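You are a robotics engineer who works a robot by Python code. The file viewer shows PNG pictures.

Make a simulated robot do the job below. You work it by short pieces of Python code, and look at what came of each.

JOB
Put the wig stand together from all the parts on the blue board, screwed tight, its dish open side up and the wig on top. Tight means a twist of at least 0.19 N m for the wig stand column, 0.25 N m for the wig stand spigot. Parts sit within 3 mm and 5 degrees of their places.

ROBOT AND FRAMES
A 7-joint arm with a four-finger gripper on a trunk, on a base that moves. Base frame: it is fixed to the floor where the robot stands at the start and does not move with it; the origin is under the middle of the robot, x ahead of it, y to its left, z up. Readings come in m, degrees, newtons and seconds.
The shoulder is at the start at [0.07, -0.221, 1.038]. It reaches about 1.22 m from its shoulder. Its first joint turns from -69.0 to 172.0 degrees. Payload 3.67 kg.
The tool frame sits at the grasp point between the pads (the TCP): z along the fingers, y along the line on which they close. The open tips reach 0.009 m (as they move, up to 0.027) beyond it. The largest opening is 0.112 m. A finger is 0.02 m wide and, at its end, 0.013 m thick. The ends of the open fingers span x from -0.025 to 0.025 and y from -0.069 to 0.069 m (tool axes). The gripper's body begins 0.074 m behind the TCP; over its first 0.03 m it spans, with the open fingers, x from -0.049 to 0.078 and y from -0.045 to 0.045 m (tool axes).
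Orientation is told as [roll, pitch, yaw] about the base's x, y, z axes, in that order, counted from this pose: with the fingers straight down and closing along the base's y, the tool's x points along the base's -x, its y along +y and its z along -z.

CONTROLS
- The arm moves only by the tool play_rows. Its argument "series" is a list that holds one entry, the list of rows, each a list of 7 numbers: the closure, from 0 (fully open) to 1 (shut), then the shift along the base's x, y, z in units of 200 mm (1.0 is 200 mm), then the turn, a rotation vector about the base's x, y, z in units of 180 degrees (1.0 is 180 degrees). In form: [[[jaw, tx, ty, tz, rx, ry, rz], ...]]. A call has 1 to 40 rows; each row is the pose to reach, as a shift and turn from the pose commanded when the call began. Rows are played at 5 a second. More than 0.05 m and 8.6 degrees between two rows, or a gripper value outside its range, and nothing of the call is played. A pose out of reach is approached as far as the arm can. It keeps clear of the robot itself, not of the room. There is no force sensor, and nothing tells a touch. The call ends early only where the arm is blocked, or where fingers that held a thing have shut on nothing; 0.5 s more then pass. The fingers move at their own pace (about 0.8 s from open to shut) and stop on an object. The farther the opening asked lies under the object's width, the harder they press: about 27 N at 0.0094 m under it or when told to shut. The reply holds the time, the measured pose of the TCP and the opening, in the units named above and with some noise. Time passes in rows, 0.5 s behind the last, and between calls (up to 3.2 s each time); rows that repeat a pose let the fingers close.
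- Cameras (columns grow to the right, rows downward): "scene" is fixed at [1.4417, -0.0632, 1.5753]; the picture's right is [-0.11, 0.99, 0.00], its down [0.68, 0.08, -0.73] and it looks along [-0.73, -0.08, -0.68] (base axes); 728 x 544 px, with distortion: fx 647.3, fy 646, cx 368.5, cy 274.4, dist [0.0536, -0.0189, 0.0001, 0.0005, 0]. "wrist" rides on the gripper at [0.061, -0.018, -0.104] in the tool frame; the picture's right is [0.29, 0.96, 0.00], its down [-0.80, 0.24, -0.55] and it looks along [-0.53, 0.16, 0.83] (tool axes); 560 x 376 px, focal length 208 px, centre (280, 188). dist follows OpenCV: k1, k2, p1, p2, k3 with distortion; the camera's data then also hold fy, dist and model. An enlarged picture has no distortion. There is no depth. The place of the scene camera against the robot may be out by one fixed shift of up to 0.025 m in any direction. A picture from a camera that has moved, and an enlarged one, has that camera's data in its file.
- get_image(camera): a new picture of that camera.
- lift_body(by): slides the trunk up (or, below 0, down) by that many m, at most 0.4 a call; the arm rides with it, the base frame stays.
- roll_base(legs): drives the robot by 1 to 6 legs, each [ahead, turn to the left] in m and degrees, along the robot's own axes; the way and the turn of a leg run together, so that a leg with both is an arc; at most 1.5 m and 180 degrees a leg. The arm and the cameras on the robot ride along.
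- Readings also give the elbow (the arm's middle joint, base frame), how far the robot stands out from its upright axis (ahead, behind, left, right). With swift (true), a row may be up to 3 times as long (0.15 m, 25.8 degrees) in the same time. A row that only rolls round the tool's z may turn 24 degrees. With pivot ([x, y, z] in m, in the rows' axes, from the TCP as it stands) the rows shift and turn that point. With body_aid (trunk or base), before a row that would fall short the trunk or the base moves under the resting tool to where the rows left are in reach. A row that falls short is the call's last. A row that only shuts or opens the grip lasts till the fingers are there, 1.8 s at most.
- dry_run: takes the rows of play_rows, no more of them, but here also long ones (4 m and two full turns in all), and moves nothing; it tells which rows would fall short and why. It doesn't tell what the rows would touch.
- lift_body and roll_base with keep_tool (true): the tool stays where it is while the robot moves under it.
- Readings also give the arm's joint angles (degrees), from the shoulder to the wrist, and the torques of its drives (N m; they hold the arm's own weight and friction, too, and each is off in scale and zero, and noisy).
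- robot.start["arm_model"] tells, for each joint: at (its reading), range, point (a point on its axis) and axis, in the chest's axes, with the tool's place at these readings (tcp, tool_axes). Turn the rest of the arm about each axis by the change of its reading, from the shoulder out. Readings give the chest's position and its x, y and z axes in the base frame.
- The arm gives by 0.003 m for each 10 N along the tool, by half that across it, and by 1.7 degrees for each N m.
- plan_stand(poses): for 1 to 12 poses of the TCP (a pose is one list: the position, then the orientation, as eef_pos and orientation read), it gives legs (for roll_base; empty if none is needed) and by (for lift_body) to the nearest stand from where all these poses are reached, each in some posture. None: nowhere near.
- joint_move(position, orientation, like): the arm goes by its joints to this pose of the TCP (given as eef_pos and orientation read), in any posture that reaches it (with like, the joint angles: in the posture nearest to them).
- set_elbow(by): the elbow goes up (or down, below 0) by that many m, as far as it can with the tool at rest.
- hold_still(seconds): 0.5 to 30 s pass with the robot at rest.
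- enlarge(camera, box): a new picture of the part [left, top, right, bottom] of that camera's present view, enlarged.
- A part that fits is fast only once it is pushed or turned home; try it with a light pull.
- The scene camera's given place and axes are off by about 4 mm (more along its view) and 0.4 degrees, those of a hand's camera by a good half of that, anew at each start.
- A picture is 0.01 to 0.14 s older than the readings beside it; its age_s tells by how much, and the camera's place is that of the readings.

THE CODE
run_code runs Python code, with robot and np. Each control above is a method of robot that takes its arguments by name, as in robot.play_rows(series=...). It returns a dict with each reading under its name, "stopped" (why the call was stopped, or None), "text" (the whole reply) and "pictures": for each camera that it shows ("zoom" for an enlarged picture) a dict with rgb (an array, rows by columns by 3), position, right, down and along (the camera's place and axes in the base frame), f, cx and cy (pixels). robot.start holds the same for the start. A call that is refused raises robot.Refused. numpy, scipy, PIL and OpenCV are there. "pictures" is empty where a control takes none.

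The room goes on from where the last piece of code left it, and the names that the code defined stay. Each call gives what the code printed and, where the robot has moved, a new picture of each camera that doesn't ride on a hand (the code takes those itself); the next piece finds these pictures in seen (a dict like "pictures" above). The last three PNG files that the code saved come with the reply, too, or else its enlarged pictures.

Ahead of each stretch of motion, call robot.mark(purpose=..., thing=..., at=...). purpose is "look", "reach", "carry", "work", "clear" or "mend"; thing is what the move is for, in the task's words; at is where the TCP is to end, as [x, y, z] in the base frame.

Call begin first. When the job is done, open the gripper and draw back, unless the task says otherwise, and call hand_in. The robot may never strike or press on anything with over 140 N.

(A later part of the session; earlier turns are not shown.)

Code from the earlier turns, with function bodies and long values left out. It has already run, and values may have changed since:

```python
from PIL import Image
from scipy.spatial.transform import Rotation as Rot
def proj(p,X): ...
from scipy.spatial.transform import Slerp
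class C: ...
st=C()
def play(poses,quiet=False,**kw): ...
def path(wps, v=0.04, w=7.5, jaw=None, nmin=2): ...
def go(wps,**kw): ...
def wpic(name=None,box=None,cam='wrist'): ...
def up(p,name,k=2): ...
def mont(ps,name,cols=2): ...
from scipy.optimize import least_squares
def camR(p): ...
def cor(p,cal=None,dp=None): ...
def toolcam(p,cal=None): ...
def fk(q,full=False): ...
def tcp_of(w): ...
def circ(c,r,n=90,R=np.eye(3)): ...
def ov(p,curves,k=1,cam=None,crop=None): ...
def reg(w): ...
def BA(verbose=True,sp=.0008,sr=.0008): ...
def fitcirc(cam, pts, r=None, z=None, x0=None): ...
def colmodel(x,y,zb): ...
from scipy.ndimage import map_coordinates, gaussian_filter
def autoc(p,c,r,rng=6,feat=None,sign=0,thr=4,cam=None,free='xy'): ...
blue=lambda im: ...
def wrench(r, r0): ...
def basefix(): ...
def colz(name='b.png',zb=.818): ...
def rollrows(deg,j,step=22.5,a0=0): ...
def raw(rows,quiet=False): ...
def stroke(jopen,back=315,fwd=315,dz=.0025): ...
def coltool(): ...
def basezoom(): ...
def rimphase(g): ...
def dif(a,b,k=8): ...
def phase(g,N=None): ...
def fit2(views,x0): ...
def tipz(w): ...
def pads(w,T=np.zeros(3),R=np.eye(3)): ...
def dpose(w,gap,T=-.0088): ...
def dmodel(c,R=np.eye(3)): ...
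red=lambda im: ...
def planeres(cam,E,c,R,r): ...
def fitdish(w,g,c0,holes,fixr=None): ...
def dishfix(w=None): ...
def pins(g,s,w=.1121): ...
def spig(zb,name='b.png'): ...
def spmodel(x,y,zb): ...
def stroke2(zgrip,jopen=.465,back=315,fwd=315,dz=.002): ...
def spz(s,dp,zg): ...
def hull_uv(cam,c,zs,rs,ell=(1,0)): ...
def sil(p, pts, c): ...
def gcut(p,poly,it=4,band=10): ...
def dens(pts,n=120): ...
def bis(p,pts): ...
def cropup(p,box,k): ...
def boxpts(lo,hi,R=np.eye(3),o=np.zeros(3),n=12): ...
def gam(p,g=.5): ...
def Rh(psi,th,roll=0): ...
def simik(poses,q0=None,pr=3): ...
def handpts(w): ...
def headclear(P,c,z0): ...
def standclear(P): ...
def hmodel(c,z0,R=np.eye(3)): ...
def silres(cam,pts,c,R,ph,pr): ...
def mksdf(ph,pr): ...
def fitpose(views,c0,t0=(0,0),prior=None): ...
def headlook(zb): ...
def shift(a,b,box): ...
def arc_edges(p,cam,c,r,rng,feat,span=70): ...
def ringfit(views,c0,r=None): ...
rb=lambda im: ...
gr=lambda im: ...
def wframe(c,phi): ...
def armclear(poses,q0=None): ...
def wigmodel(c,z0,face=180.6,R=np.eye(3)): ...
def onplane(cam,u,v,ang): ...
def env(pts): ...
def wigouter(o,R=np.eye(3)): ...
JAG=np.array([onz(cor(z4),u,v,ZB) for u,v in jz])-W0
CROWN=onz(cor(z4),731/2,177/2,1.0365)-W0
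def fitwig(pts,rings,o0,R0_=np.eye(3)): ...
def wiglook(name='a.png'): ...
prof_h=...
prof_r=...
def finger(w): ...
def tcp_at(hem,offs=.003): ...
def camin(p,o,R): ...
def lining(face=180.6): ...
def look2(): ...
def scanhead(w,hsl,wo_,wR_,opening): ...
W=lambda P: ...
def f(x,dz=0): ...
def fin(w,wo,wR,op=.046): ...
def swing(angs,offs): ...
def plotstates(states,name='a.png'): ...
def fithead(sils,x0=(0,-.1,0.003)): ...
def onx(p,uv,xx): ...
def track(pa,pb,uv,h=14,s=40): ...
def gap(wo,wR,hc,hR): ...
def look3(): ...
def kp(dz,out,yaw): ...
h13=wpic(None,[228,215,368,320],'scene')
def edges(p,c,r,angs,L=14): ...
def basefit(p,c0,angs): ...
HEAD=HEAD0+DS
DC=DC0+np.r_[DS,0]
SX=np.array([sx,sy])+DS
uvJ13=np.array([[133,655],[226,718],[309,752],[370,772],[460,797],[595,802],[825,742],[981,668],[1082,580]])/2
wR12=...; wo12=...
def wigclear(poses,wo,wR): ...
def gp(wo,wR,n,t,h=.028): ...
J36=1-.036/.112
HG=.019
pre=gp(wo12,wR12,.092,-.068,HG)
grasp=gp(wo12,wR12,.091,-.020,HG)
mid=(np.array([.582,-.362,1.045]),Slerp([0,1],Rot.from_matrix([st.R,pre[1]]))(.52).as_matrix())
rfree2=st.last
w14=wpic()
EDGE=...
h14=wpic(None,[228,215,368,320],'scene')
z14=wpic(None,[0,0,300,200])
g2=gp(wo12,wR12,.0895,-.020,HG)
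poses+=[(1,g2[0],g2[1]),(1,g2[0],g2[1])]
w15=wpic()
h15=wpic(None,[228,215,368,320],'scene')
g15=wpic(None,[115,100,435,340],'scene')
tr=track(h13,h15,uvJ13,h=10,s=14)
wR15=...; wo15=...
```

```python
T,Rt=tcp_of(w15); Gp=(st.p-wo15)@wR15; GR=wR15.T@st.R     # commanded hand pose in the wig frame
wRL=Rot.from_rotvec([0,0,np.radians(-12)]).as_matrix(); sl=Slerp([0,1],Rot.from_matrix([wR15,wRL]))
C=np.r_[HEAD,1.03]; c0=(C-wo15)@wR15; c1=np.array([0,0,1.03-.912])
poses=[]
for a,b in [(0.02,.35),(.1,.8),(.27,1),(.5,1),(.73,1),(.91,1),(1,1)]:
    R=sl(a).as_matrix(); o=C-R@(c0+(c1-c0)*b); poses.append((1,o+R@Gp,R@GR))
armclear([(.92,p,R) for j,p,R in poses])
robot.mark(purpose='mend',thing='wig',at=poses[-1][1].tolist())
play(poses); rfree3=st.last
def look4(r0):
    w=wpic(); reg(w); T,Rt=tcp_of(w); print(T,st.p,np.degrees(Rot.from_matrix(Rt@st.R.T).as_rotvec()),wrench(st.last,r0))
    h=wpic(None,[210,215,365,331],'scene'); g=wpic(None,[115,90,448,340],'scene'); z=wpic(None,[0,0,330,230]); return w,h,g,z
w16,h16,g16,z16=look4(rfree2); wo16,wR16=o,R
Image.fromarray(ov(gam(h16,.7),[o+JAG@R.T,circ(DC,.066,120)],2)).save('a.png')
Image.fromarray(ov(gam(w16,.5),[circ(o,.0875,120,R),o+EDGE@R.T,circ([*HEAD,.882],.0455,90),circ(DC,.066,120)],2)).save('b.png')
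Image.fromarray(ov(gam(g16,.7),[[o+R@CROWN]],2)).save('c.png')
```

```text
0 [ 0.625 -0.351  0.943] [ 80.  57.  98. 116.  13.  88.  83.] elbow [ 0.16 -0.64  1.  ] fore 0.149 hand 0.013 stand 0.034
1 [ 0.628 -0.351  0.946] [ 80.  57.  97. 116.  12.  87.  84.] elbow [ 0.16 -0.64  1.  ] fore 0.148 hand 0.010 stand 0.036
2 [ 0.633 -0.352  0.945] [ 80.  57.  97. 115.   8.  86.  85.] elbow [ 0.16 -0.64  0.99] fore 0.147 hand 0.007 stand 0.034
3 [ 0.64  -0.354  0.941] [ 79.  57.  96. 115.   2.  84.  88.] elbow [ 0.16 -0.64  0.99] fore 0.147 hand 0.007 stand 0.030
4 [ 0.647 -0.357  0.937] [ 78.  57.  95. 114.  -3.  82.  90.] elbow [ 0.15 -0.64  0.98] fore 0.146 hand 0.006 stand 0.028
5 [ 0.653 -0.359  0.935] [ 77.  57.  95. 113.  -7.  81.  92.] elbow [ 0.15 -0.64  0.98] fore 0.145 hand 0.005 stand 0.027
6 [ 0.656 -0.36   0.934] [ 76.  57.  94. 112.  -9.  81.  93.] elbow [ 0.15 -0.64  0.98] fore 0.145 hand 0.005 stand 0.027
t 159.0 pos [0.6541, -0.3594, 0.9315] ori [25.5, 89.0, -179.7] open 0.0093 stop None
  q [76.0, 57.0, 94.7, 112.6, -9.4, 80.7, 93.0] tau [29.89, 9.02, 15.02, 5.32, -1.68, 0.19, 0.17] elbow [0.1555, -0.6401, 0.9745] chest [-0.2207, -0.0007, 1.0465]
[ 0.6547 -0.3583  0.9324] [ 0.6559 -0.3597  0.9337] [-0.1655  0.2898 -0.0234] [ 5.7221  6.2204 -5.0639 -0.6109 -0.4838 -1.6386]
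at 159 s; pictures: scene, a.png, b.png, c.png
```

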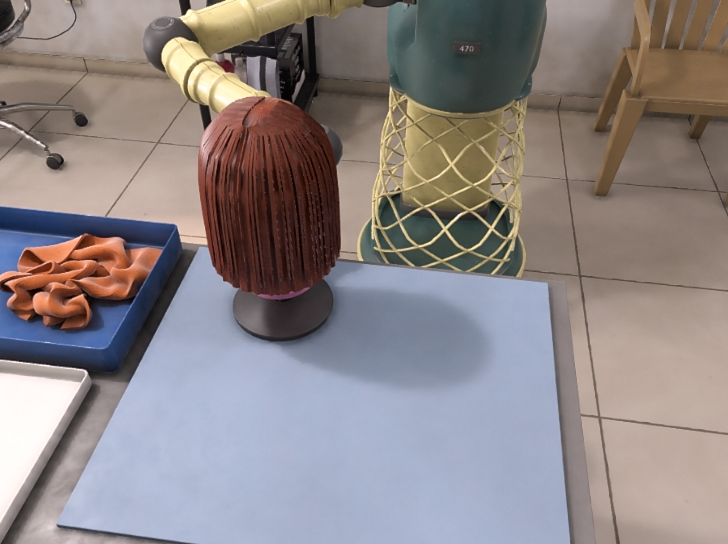

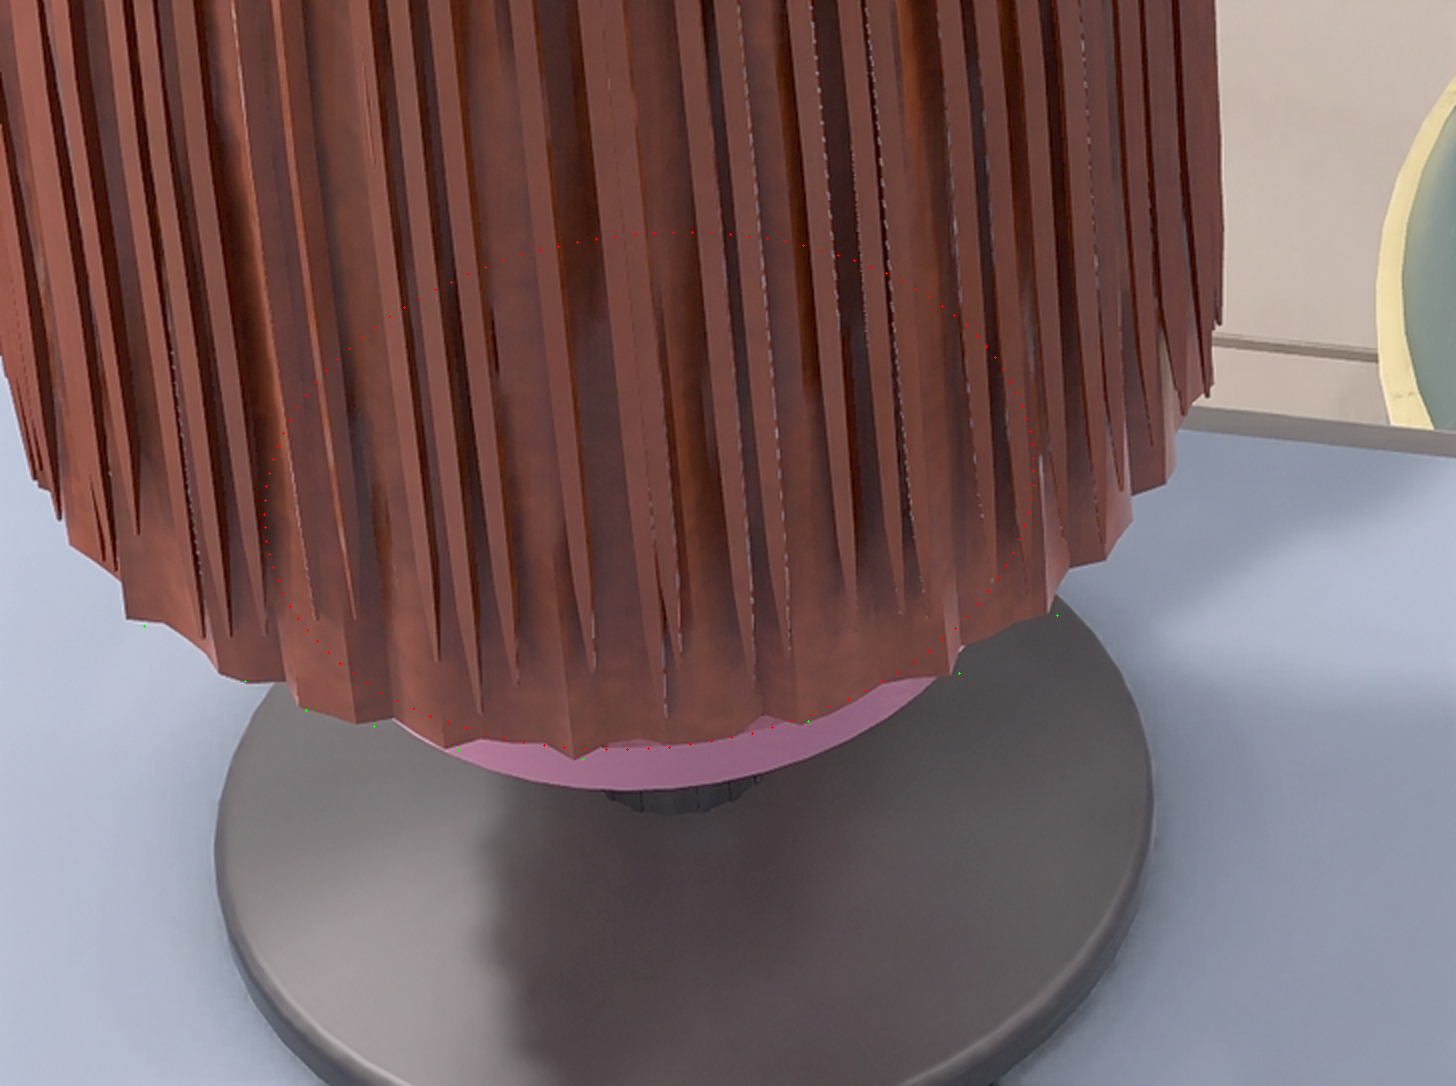

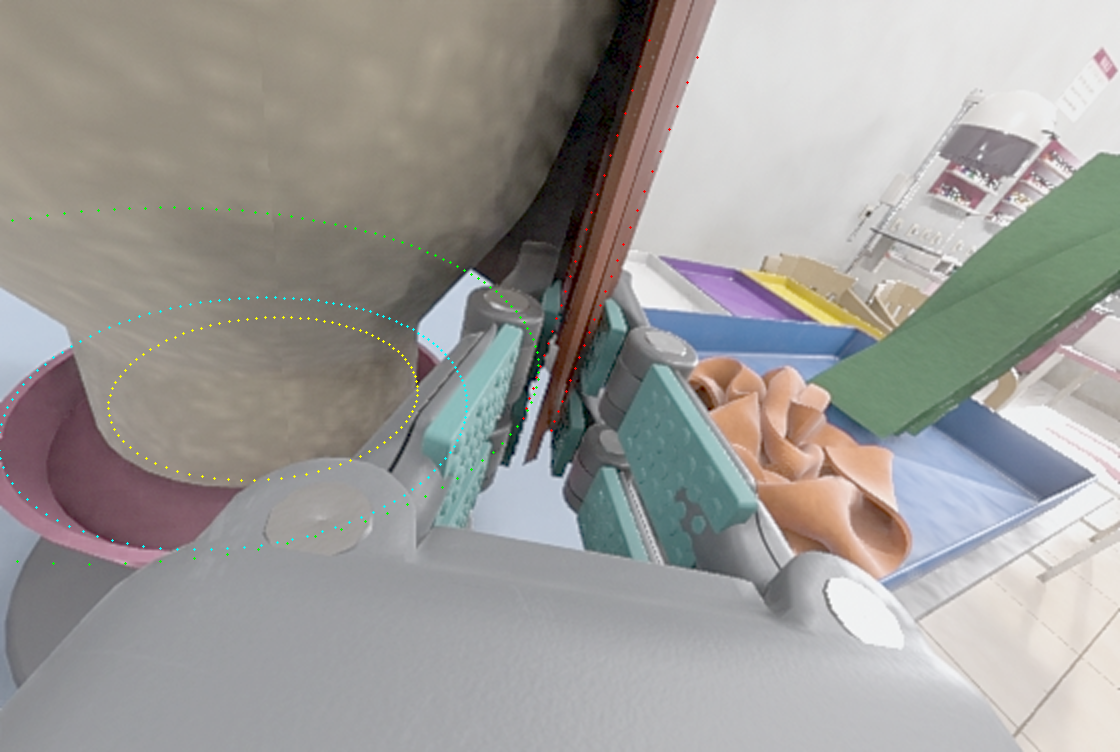

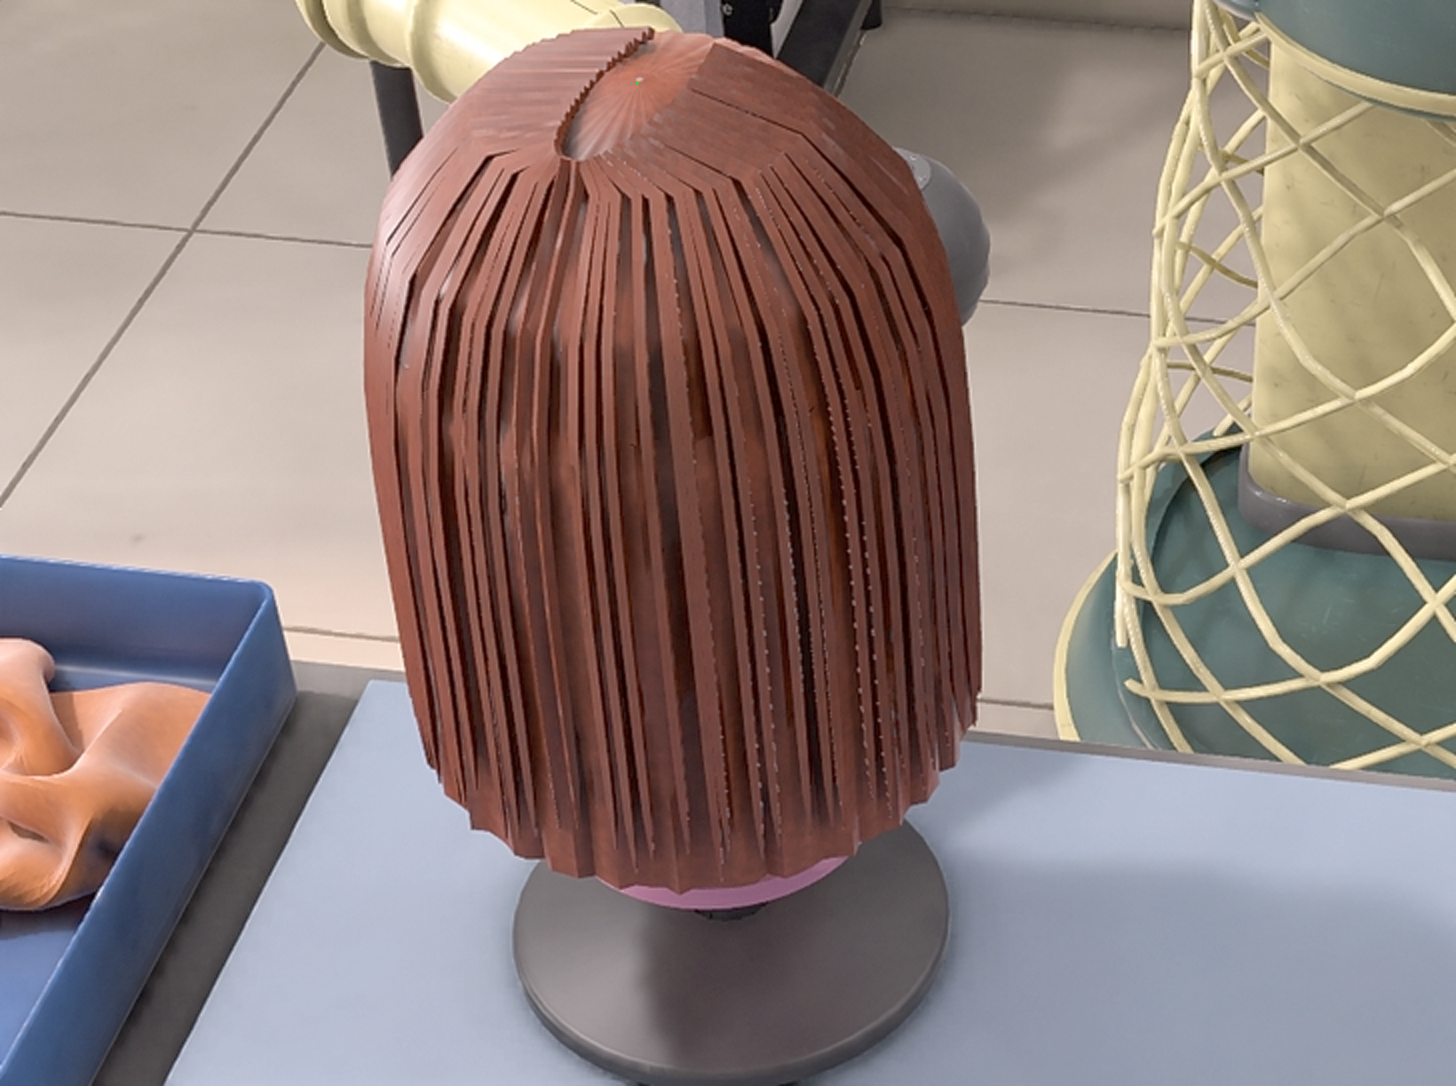

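```python
uvJ16=np.array([[127,619],[221,675],[299,706],[358,723],[447,748],[575,759],[803,724],[951,675],[1051,610]])/2
def silauto(p,c,R,hs,L=10):
    # silhouette points of the head near the predicted ones
    q=cor(p); G=gaussian_filter(p['rgb'].astype(float)**.5,(1,1,0)); H,W_=G.shape[:2]; out=[]
    o=(q['position']-c)@R; d=np.hypot(*o[:2]); a0=np.arctan2(o[1],o[0])
    for h in hs:
        r=np.interp(h,prof_h,prof_r); s=(np.interp(h+.003,prof_h,prof_r)-np.interp(h-.003,prof_h,prof_r))/.006; k=(r+s*(o[2]-h))/d
        if abs(k)>=1: continue
        for sg in(-1,1):
            a=a0+sg*np.arccos(k); P=np.array([r*np.cos(a),r*np.sin(a),h]); n=np.array([np.cos(a),np.sin(a),-s])
            u=proj(q,c+R@P)[0]; t=proj(q,c+R@(P+n*.001))[0]-u; t/=np.linalg.norm(t)
            if not(L<u[0]<W_-L and L<u[1]<H-L): continue
            ss=np.arange(-L,L+.1,.25); Q=u+ss[:,None]*t; v=np.stack([map_coordinates(G[...,k_],[Q[:,1]-.5,Q[:,0]-.5],order=1) for k_ in range(3)],1); g=np.linalg.norm(np.gradient(v,axis=0),axis=1); out.append(Q[g.argmax()])
    return np.array(out)
Lp=(tcp_of(w15)[0]-wo15)@wR15
def fitheld(h,uvJ,g,uvC,w,o0,R0):
    T=tcp_of(w)[0]
    def f(x):
        R=Rot.from_rotvec(x[3:]).as_matrix()@R0
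        return np.r_[(proj(cor(h),x[:3]+JAG@R.T)-uvJ).ravel()*.5,(proj(cor(g),x[:3]+R@CROWN)-uvC).ravel(),(x[:3]+R@Lp-T)*1000]
    s=least_squares(f,np.r_[o0,0,0,0],x_scale=[1e-3]*3+[1e-2]*3,loss='soft_l1'); R=Rot.from_rotvec(s.x[3:]).as_matrix()@R0
    print('o',s.x[:3],'off',s.x[:2]-SX,'yaw',Rot.from_matrix(R).as_euler('ZYX',degrees=True)[0].round(1),'axis',R[:,2],'res',s.fun.round(1)); return s.x[:3],R
wo16,wR16=fitheld(h16,uvJ16,g16,np.array([640,79])/2,w16,wo16,wR16)
up(gam(z16,.45),'a.png')
```

```text
o [ 0.7131 -0.2887  0.9132] off [ 0.0005 -0.0002] yaw -12.3 axis [-0.0057  0.0064  1.    ] res [ 1.7  0.2  3.3  0.3 -0.8 -0.1  1.4 -0.1  0.  -0.3 -0.6 -0.4 -1.  -0.6
 -0.1 -0.2 -0.6  1.9  0.   0.1  0.6 -0.3  0.2]
at 159 s; pictures: a.png
```

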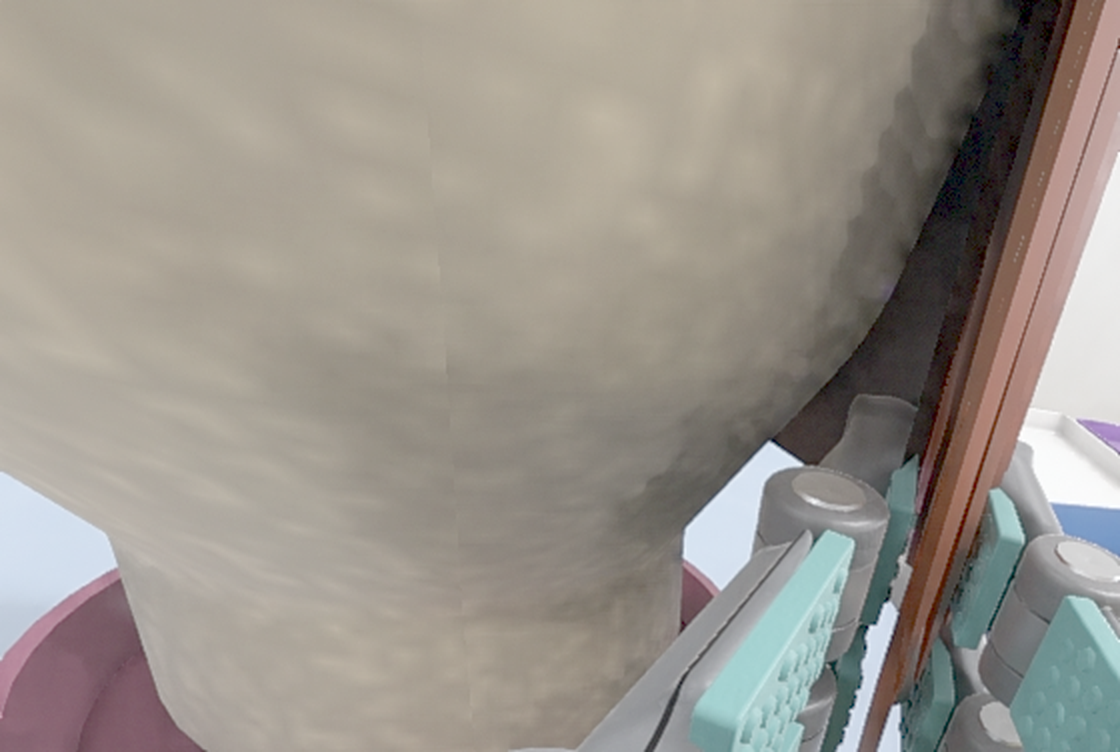

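```python
s16=np.array([[5,474],[50,499],[100,527],[113,548],[121,580],[140,640],[160,698],[185,735],[680,620],[683,560],[700,508],[735,475],[768,443],[820,392],[865,335],[905,268],[945,180],[985,90]])/2
hc16,hR16=fithead([(z16,s16),(w16,np.array([[135,463],[170,479],[205,486],[235,488]])/2)],(0,0,0))
s14=np.array([[45,15],[100,82],[170,152],[250,222],[330,291],[400,345],[424,395],[435,450],[455,505],[500,546],[560,573],[620,586],[690,587],[821,480],[825,425],[860,368],[930,305],[990,230],[1040,130],[1090,20]])/2
hc14,hR14=fithead([(z14,s14)],(0,0,0))
print(HEAD,SX)
```

```text
tilt [0.6521 2.0519] dz [-0.0041 -0.0009  0.002 ] res [ 0.5 -0.4 -0.9 -0.5 -0.1 -0.3  0.   0.4  0.4 -0.3 -2.5 -1.2 -0.8  0.2
  1.1  1.   0.1 -0.   0.1  0.6  0.8  0.8 -0.7  1.4] sd [0.0077 0.0153 0.0013 0.0008 0.0004] centre [ 0.7158 -0.2876  1.0258]
tilt [-0.3511  0.468 ] dz [-0.0004  0.0001  0.0012] res [ 0.5  1.   0.3 -0.4 -0.4 -2.2 -1.  -0.1  0.7  0.6  0.2  0.1  0.3 -0.2
 -0.7 -1.3  0.   1.2  0.1 -0.3  0.1  0.8] sd [0.0051 0.0093 0.0014 0.001  0.0004] centre [ 0.7131 -0.2861  1.0296]
[ 0.7119 -0.2881] [ 0.7127 -0.2885]
at 159 s; pictures: none, as the robot has not moved
```

```python
tgt=st.p+[0,.0004,-.012]
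robot.mark(purpose='carry',thing='wig',at=tgt.tolist())
go([(tgt,None)],v=.006); r17=st.last
w17,h17,g17,z17=look4(rfree3)
def moved(ha,hb,ga,gb,za,zb,wa,wb):
    d=tcp_of(wb)[0]-tcp_of(wa)[0]; P=wo16+wR16@JAG[5]; Cc=wo16+wR16@CROWN
    print('hand',d); print('hem exp',(proj(cor(ha),P+d)-proj(cor(ha),P))[0],'got',shift(ha,hb,(150,200,450,330)))
    print('crown exp',(proj(cor(ga),Cc+d)-proj(cor(ga),Cc))[0],'got',shift(ga,gb,(240,35,420,130)))
    print('edge in hand',shift(za,zb,(470,20,560,200)),'base',shift(ha,hb,(90,400,200,540)))
moved(h16,h17,g16,g17,z16,z17,w16,w17)
up(gam(w17,.5),'a.png')
```

```text
t 160.3 pos [0.6553, -0.3596, 0.9217] ori [25.4, 88.9, -179.9] open 0.0093 stop None
  q [75.3, 56.8, 94.2, 112.2, -10.3, 80.7, 93.9] tau [29.49, 10.07, 15.02, 5.8, -1.72, 0.18, 0.14] elbow [0.1532, -0.6355, 0.9672] chest [-0.2206, -0.0008, 1.0465]
[ 0.6564 -0.359   0.9204] [ 0.6559 -0.3593  0.9217] [-0.2316  0.2986  0.0234] [ 2.5564  1.5494 -0.1402  0.0216 -0.0005 -0.5643]
hand [ 0.0017 -0.0007 -0.012 ]
hem exp [ 0.1238 30.3772] got (array([ 4.28, 28.94], dtype=float32), 0.94)
crown exp [ 0.2214 19.016 ] got (array([ 2.87, 20.11], dtype=float32), 0.95)
edge in hand (array([-0.06,  0.15], dtype=float32), 1.0) base (array([0.02, 0.03], dtype=float32), 1.0)
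at 160 s; pictures: scene, a.png
```

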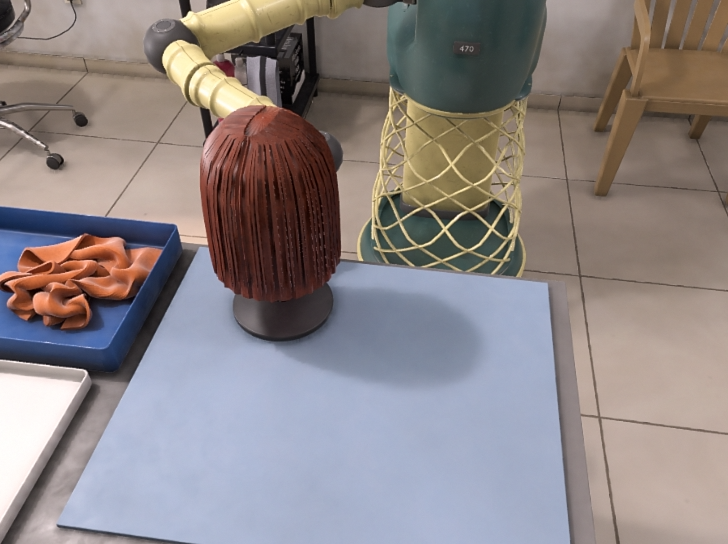

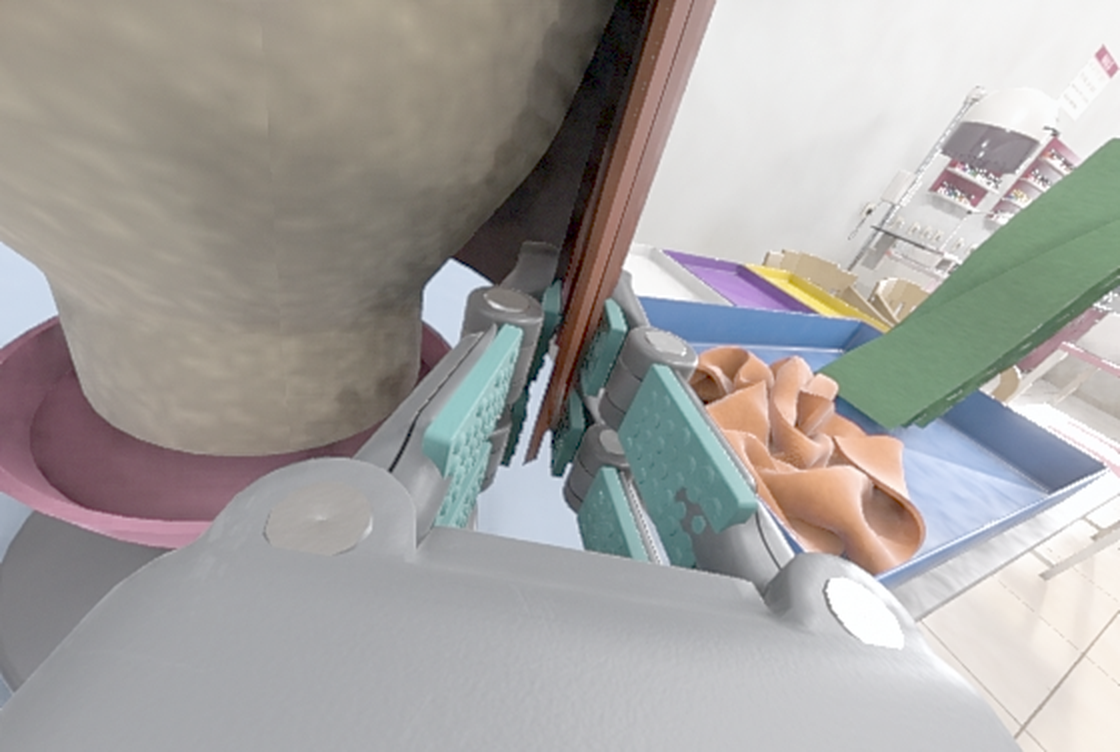

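```python
tgt=st.p+[0,0,-.007]; armclear([(.92,tgt,st.R)])
robot.mark(purpose='carry',thing='wig',at=tgt.tolist())
go([(tgt,None)],v=.004); r18=st.last
w18,h18,g18,z18=look4(r17)
moved(h17,h18,g17,g18,z17,z18,w17,w18)
up(gam(w18,.5),'a.png')
```

```text
0 [ 0.656 -0.359  0.915] [ 75.  57.  94. 112. -11.  81.  95.] elbow [ 0.15 -0.64  0.97] fore 0.150 hand 0.014 stand 0.008
t 161.4 pos [0.6538, -0.359, 0.9139] ori [23.1, 88.9, 177.8] open 0.0093 stop None
  q [74.9, 56.7, 93.8, 112.0, -10.9, 80.7, 94.5] tau [28.74, 8.46, 14.08, 6.78, -1.72, 0.16, 0.15] elbow [0.1547, -0.6371, 0.9665] chest [-0.2207, -0.0007, 1.0465]
[ 0.6555 -0.3592  0.9122] [ 0.6559 -0.3593  0.9147] [-0.1733  0.3024 -0.0709] [ 0.7952 -2.6061  1.3819  0.1316  0.2844  0.4266]
hand [-0.0009 -0.0002 -0.0083]
hem exp [ 2.5496 16.3941] got (array([ 2.57, -0.75], dtype=float32), 0.96)
crown exp [ 1.4612 11.4783] got (array([ 2.3 , 10.06], dtype=float32), 0.87)
edge in hand (array([ 0.11, -0.13], dtype=float32), 1.0) base (array([0.05, 0.17], dtype=float32), 0.98)
at 161 s; pictures: scene, a.png
```

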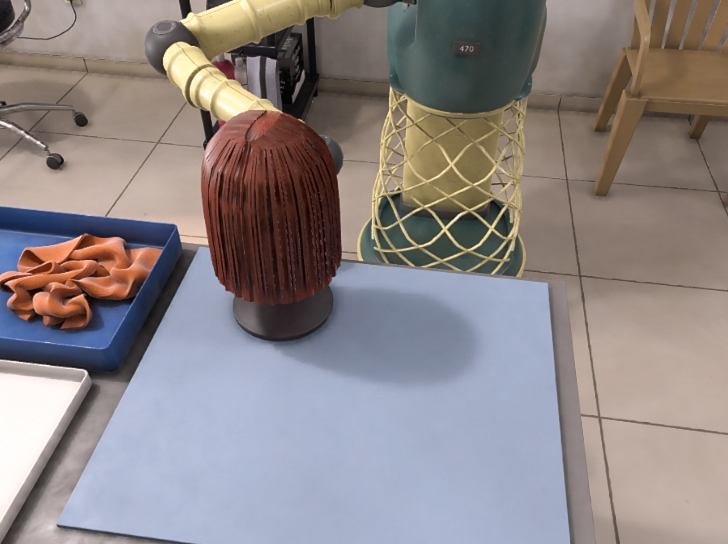

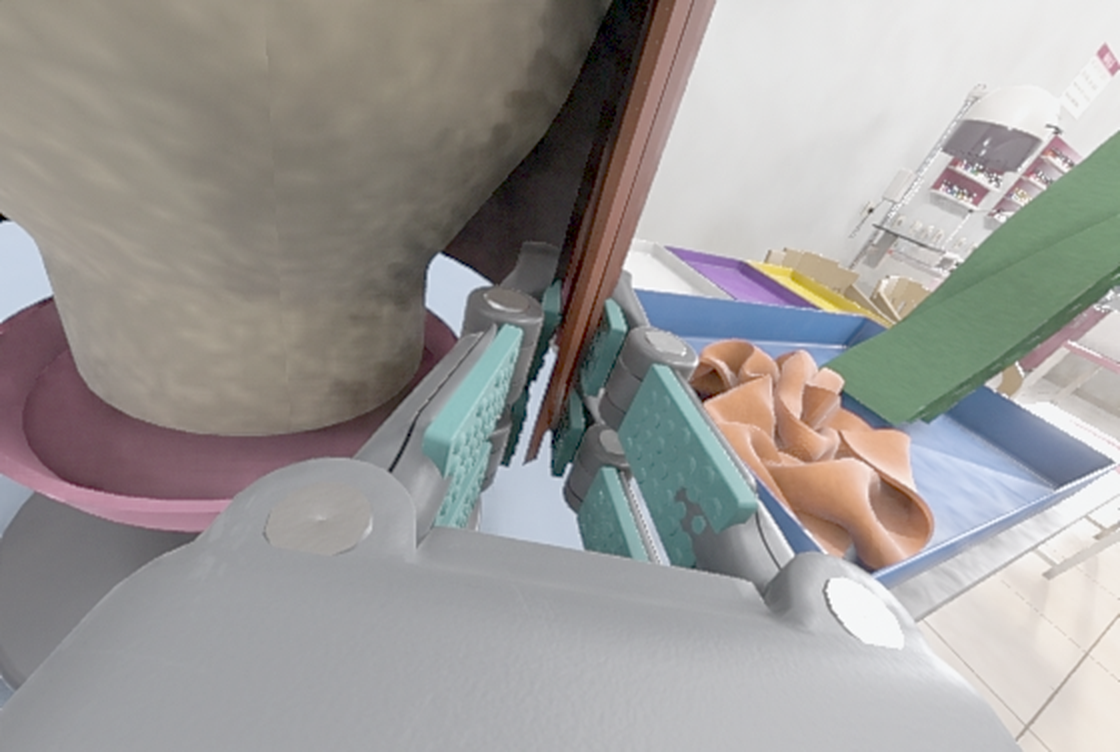

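```python
tgt=st.p+[0,-.0005,-.007]; armclear([(.917,tgt,st.R)])
print(shift(h17,h18,(150,340,450,460)))
robot.mark(purpose='carry',thing='wig',at=tgt.tolist())
go([(tgt,None)],v=.004); r19=st.last
w19,h19,g19,z19=look4(r18)
moved(h18,h19,g18,g19,z18,z19,w18,w19); print(shift(h18,h19,(150,360,450,470)))
up(gam(w19,.5),'a.png')
```

```text
0 [ 0.656 -0.36   0.908] [ 74.  57.  94. 112. -11.  80.  95.] elbow [ 0.15 -0.64  0.96] fore 0.152 hand 0.018 stand 0.004
(array([ 4.22, 15.06], dtype=float32), 0.78)
t 162.2 pos [0.6558, -0.3595, 0.9096] ori [-17.9, 89.3, 136.9] open 0.0093 stop None
  q [74.5, 56.6, 93.7, 111.7, -11.5, 80.5, 95.5] tau [25.56, 9.37, 12.34, 5.85, -0.78, 0.32, -0.46] elbow [0.1574, -0.6364, 0.9655] chest [-0.2211, -0.0005, 1.0466]
[ 0.657  -0.3589  0.9091] [ 0.6559 -0.3598  0.9077] [ 0.3865 -0.2265 -0.0132] [-0.1615  1.1121  2.4318  0.3367 -0.7119  0.0445]
hand [ 0.0014  0.0003 -0.0031]
hem exp [ 0.8285 10.2819] got (array([-0.35, 11.76], dtype=float32), 0.98)
crown exp [0.4528 5.8263] got (array([-2.15,  3.3 ], dtype=float32), 0.94)
edge in hand (array([ 0.51, -0.69], dtype=float32), 0.99) base (array([0.08, 0.21], dtype=float32), 0.96)
(array([0.23, 6.81], dtype=float32), 0.94)
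at 162 s; pictures: scene, a.png
```

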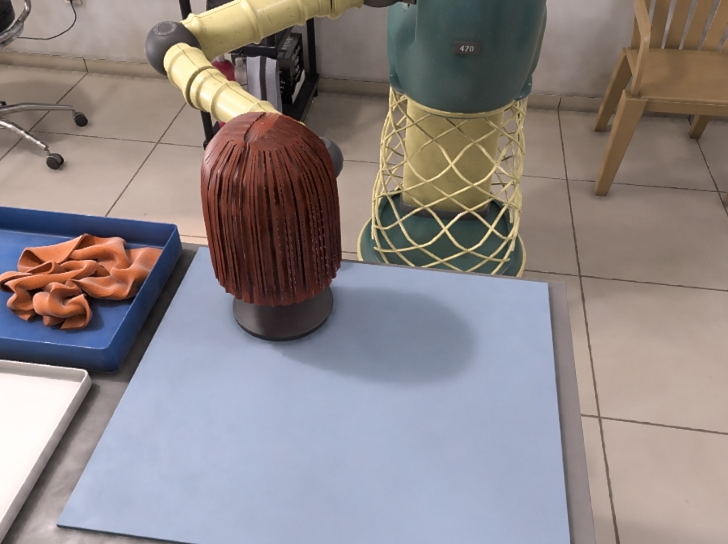

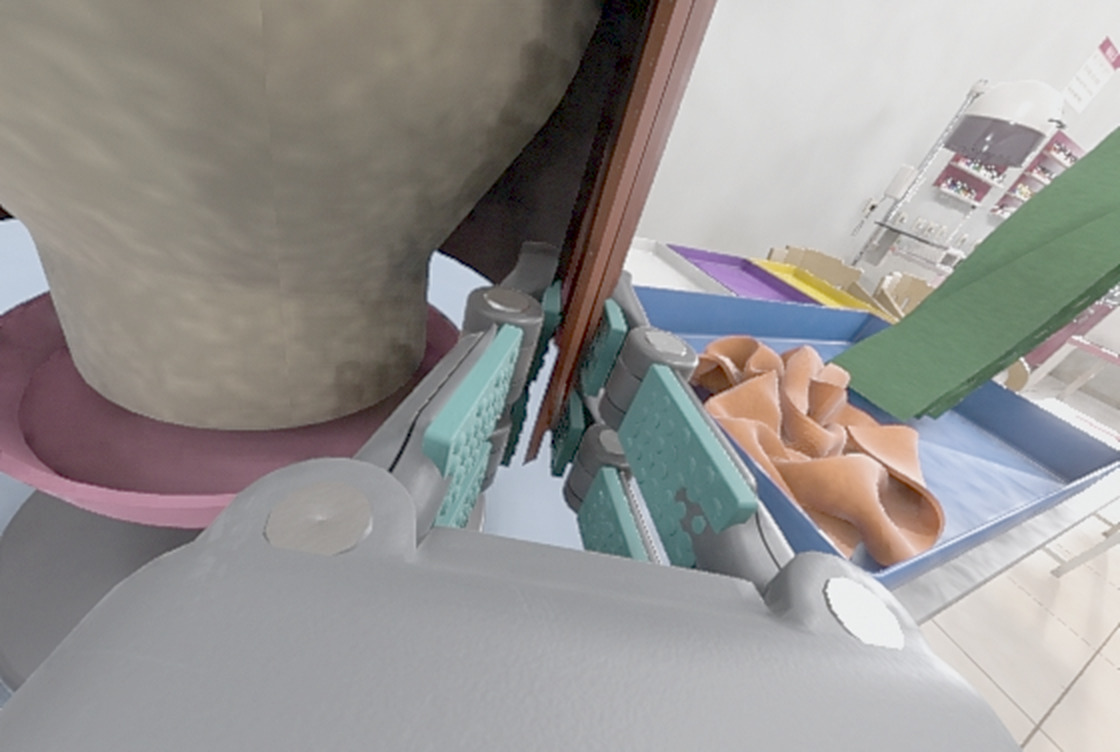

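```python
def chain(ps,uv,h,s):
    for a,b in zip(ps[:-1],ps[1:]):
        t=track(a,b,uv,h=h,s=s); d=np.median(t[:,:2]-uv,axis=0); bad=np.abs(t[:,:2]-uv-d).max(1)>3; t[bad,:2]=uv[bad]+d; print(d,bad.sum(),t[:,2].round(2)); uv=t[:,:2]
    return uv
uvJ19=chain([h16,h17,h18,h19],uvJ16,26,34); uvC19=chain([g16,g19],np.array([[320,39.5]]),26,40)
Image.fromarray(gam(h19,.7)['rgb']).resize((1456,1086),Image.BICUBIC).save('a.png'); print((uvJ19*2).tolist(),uvC19*2)
wo19,wR19=fitheld(h19,uvJ19,g19,uvC19,w19,wo16,wR16)
up(gam(z19,.45),'b.png'); up(gam(g19,.7),'c.png')
```

```text
[ 6. 27.] 4 [0.99 0.91 0.88 0.98 0.7  0.54 0.53 0.57 0.82]
[ 4. 15.] 2 [0.99 0.93 0.99 0.96 0.83 0.98 0.99 0.99 0.81]
[1. 7.] 0 [1.   0.97 0.99 0.97 0.94 0.99 0.99 0.99 0.93]
[ 2. 33.] 0 [0.93]
[[151.0, 723.0], [243.0, 777.0], [323.0, 812.0], [376.0, 827.0], [467.0, 846.0], [597.0, 857.0], [825.0, 820.0], [963.0, 771.0], [1073.0, 704.0]] [[644. 145.]]
o [ 0.7138 -0.2887  0.8909] off [ 0.0012 -0.0001] yaw -11.6 axis [-0.0097  0.0013  1.    ] res [ 1.6  0.7  3.7  0.9 -1.  -0.8  2.6 -0.5  0.5  0.5 -0.9 -0.  -2.4 -0.3
  0.2 -0.3 -3.4  2.1  0.  -0.6 -0.2 -0.4  0.6]
at 162 s; pictures: a.png, b.png, c.png
```

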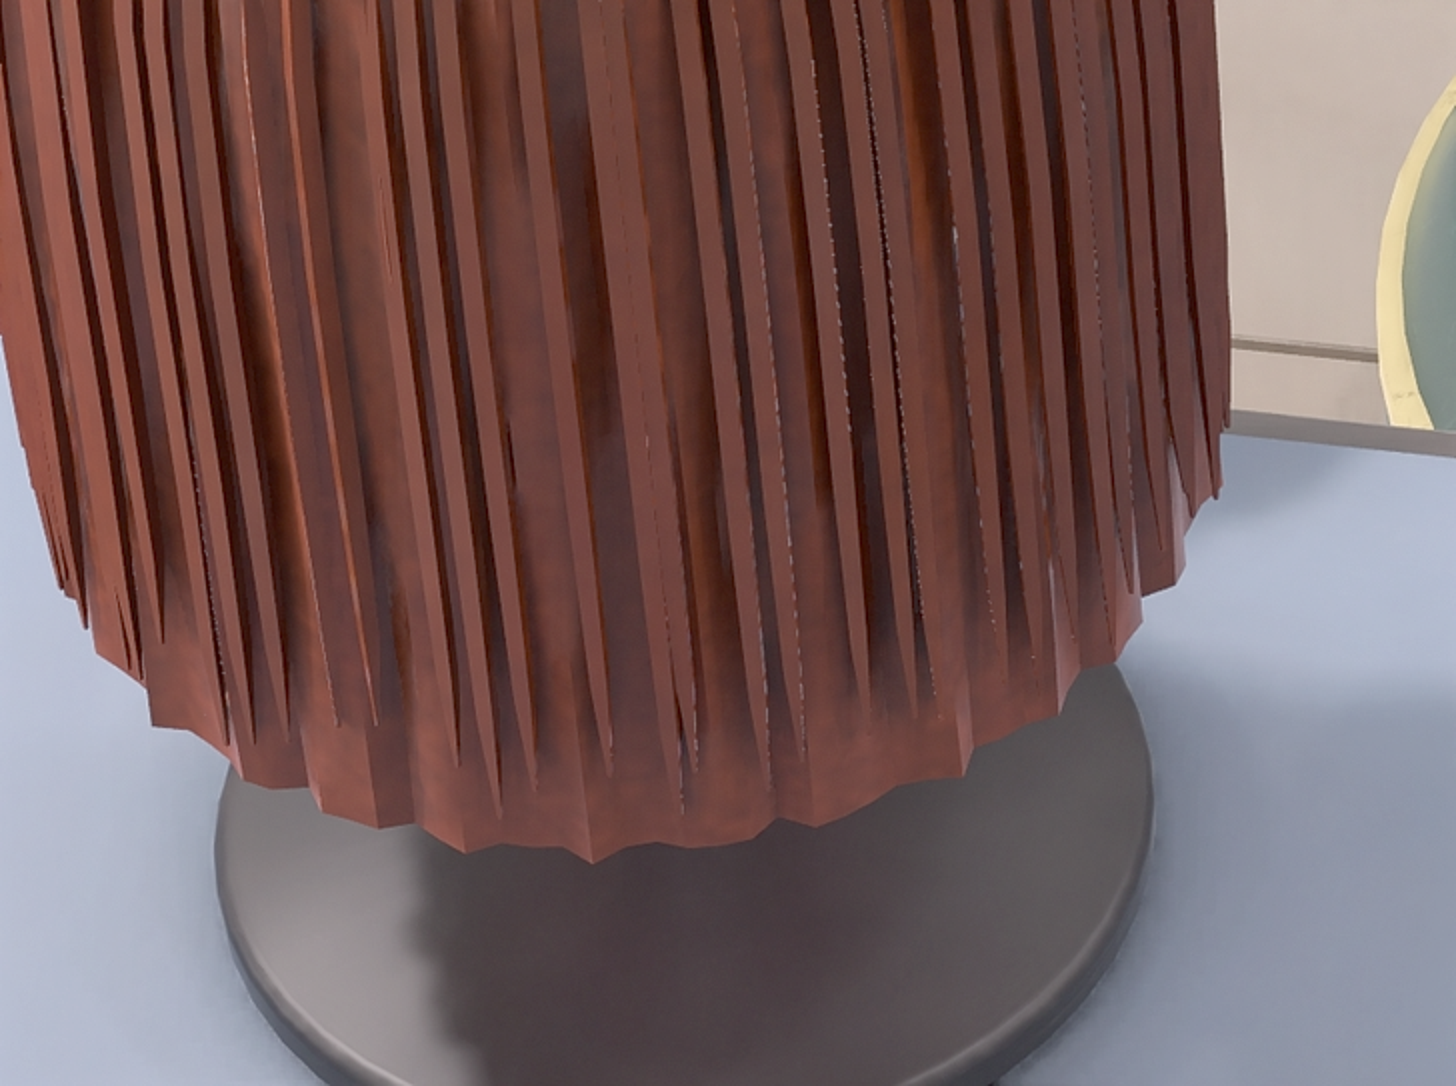

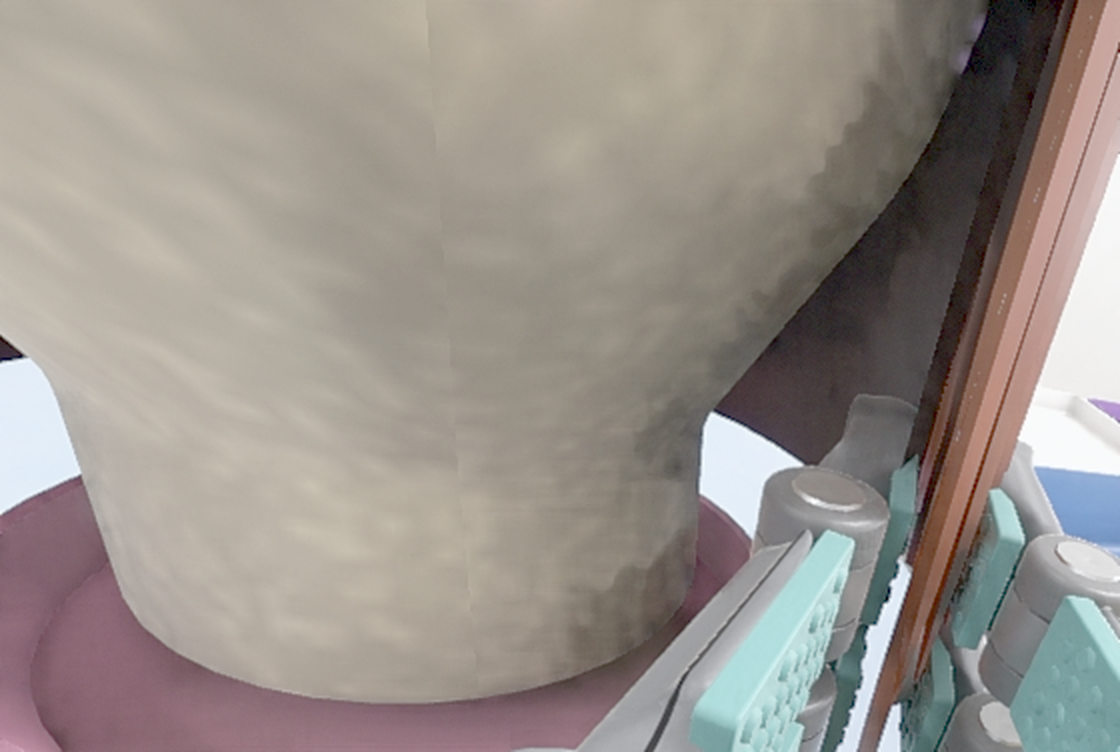

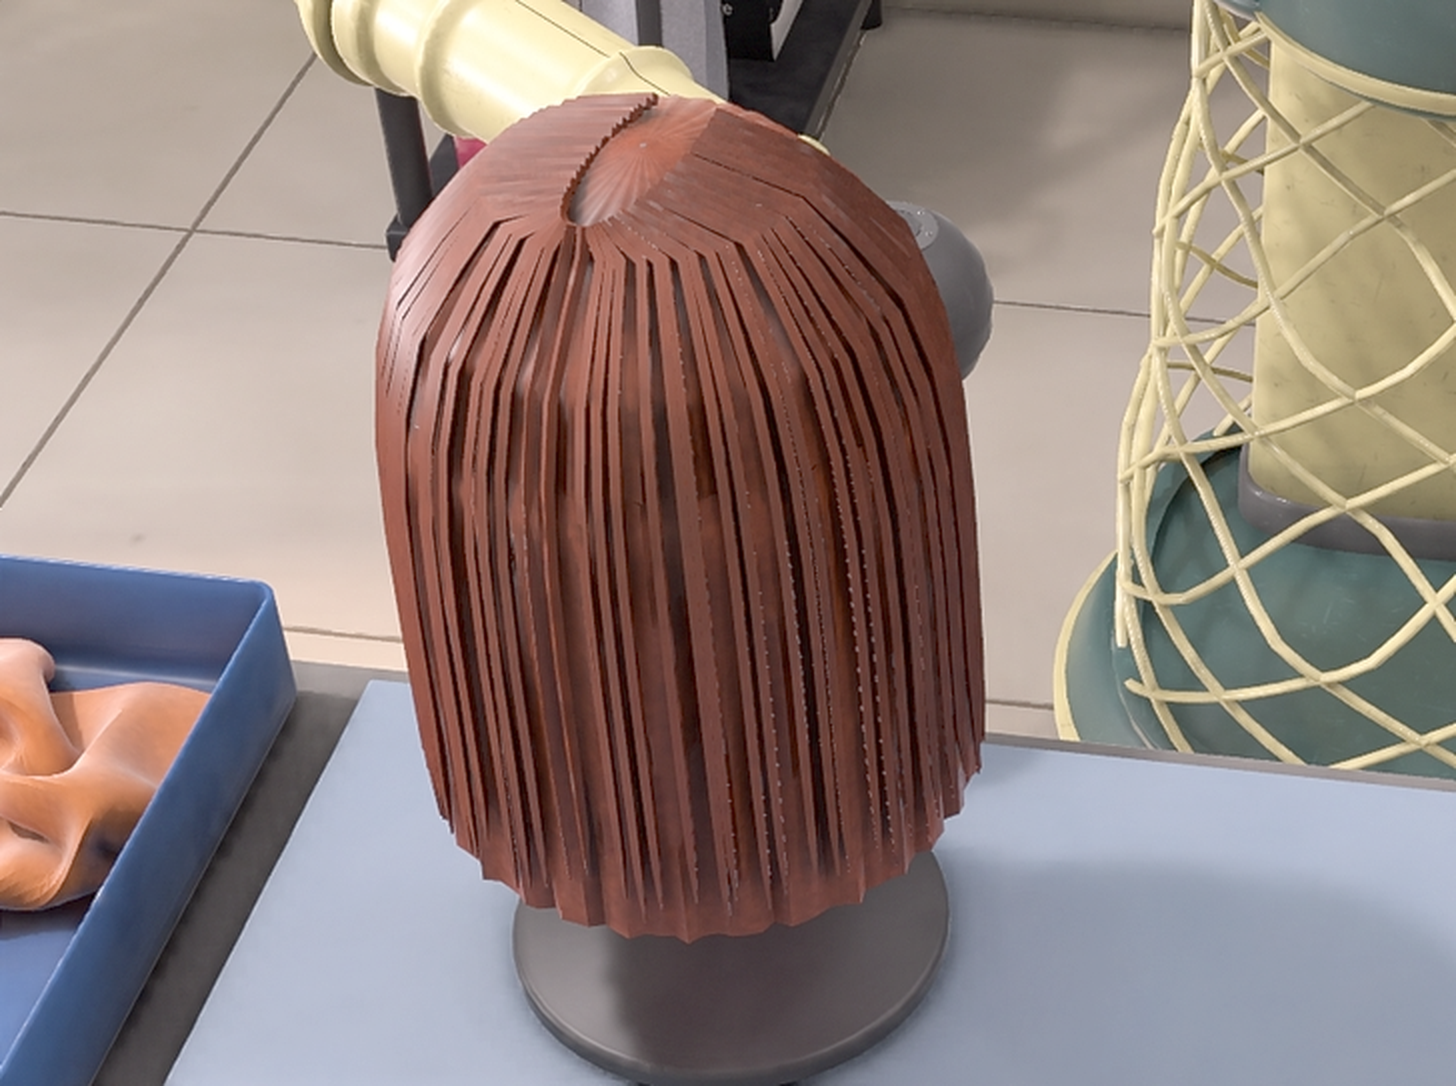

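```python
s19=np.array([[3,340],[35,362],[58,400],[75,460],[100,535],[120,590],[150,635],[200,667],[270,692],[360,703],[450,700],[540,685],[620,657],[670,624],[695,570],[698,500],[704,430],[725,395],[770,345],[830,275],[890,200],[930,145],[960,80],[985,20]])/2
hc19,hR19=fithead([(z19,s19)],(0,0,0))
J30=1-.030/.112; tgt=st.p+[0,0,.004]; armclear([(J30,tgt,st.R)])
robot.mark(purpose='clear',thing='wig',at=tgt.tolist())
play([(1,st.p+[0,0,.003],st.R),(J30,tgt,st.R),(J30,tgt,st.R)])
w20,h20,g20,z20=look4(r18)
print('hem',shift(h19,h20,(150,370,450,470)),'crown',shift(g19,g20,(240,35,420,130)))
up(gam(w20,.5),'a.png'); up(gam(g20,.7),'b.png')
```

```text
tilt [0.726  2.4051] dz [-0.0024 -0.0005  0.0003] res [-0.1 -0.8 -0.7 -0.1 -0.4 -0.3  0.4  0.6  0.8  0.5  0.1  0.   0.2  0.8
  0.4 -0.5 -1.2 -2.  -1.  -0.8  0.3  1.3  0.6  0.2 -0.4  0.2] sd [0.0086 0.02   0.0011 0.0008 0.0004] centre [ 0.717  -0.2895  1.0274]
0 [ 0.656 -0.36   0.912] [ 75.  57.  94. 112. -11.  80.  95.] elbow [ 0.15 -0.64  0.97] fore 0.151 hand 0.007 stand 0.003
t 163.2 pos [0.6559, -0.3598, 0.9101] ori [22.2, 88.9, 176.8] open 0.0303 stop None
  q [74.8, 56.7, 93.6, 111.8, -11.1, 80.5, 94.9] tau [28.74, 8.14, 13.12, 6.26, -1.16, 0.29, -0.14] elbow [0.156, -0.6406, 0.9631] chest [-0.2208, -0.0006, 1.0465]
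[ 0.657  -0.3599  0.9093] [ 0.6559 -0.3598  0.9117] [-0.1008  0.1995 -0.0424] [-1.4541 -0.7352  0.1841  0.0333 -0.6365  0.4641]
hem (array([ 21.28, -25.97], dtype=float32), 0.76) crown (array([ 1.02, -3.37], dtype=float32), 0.63)
at 163 s; pictures: scene, a.png, b.png
```

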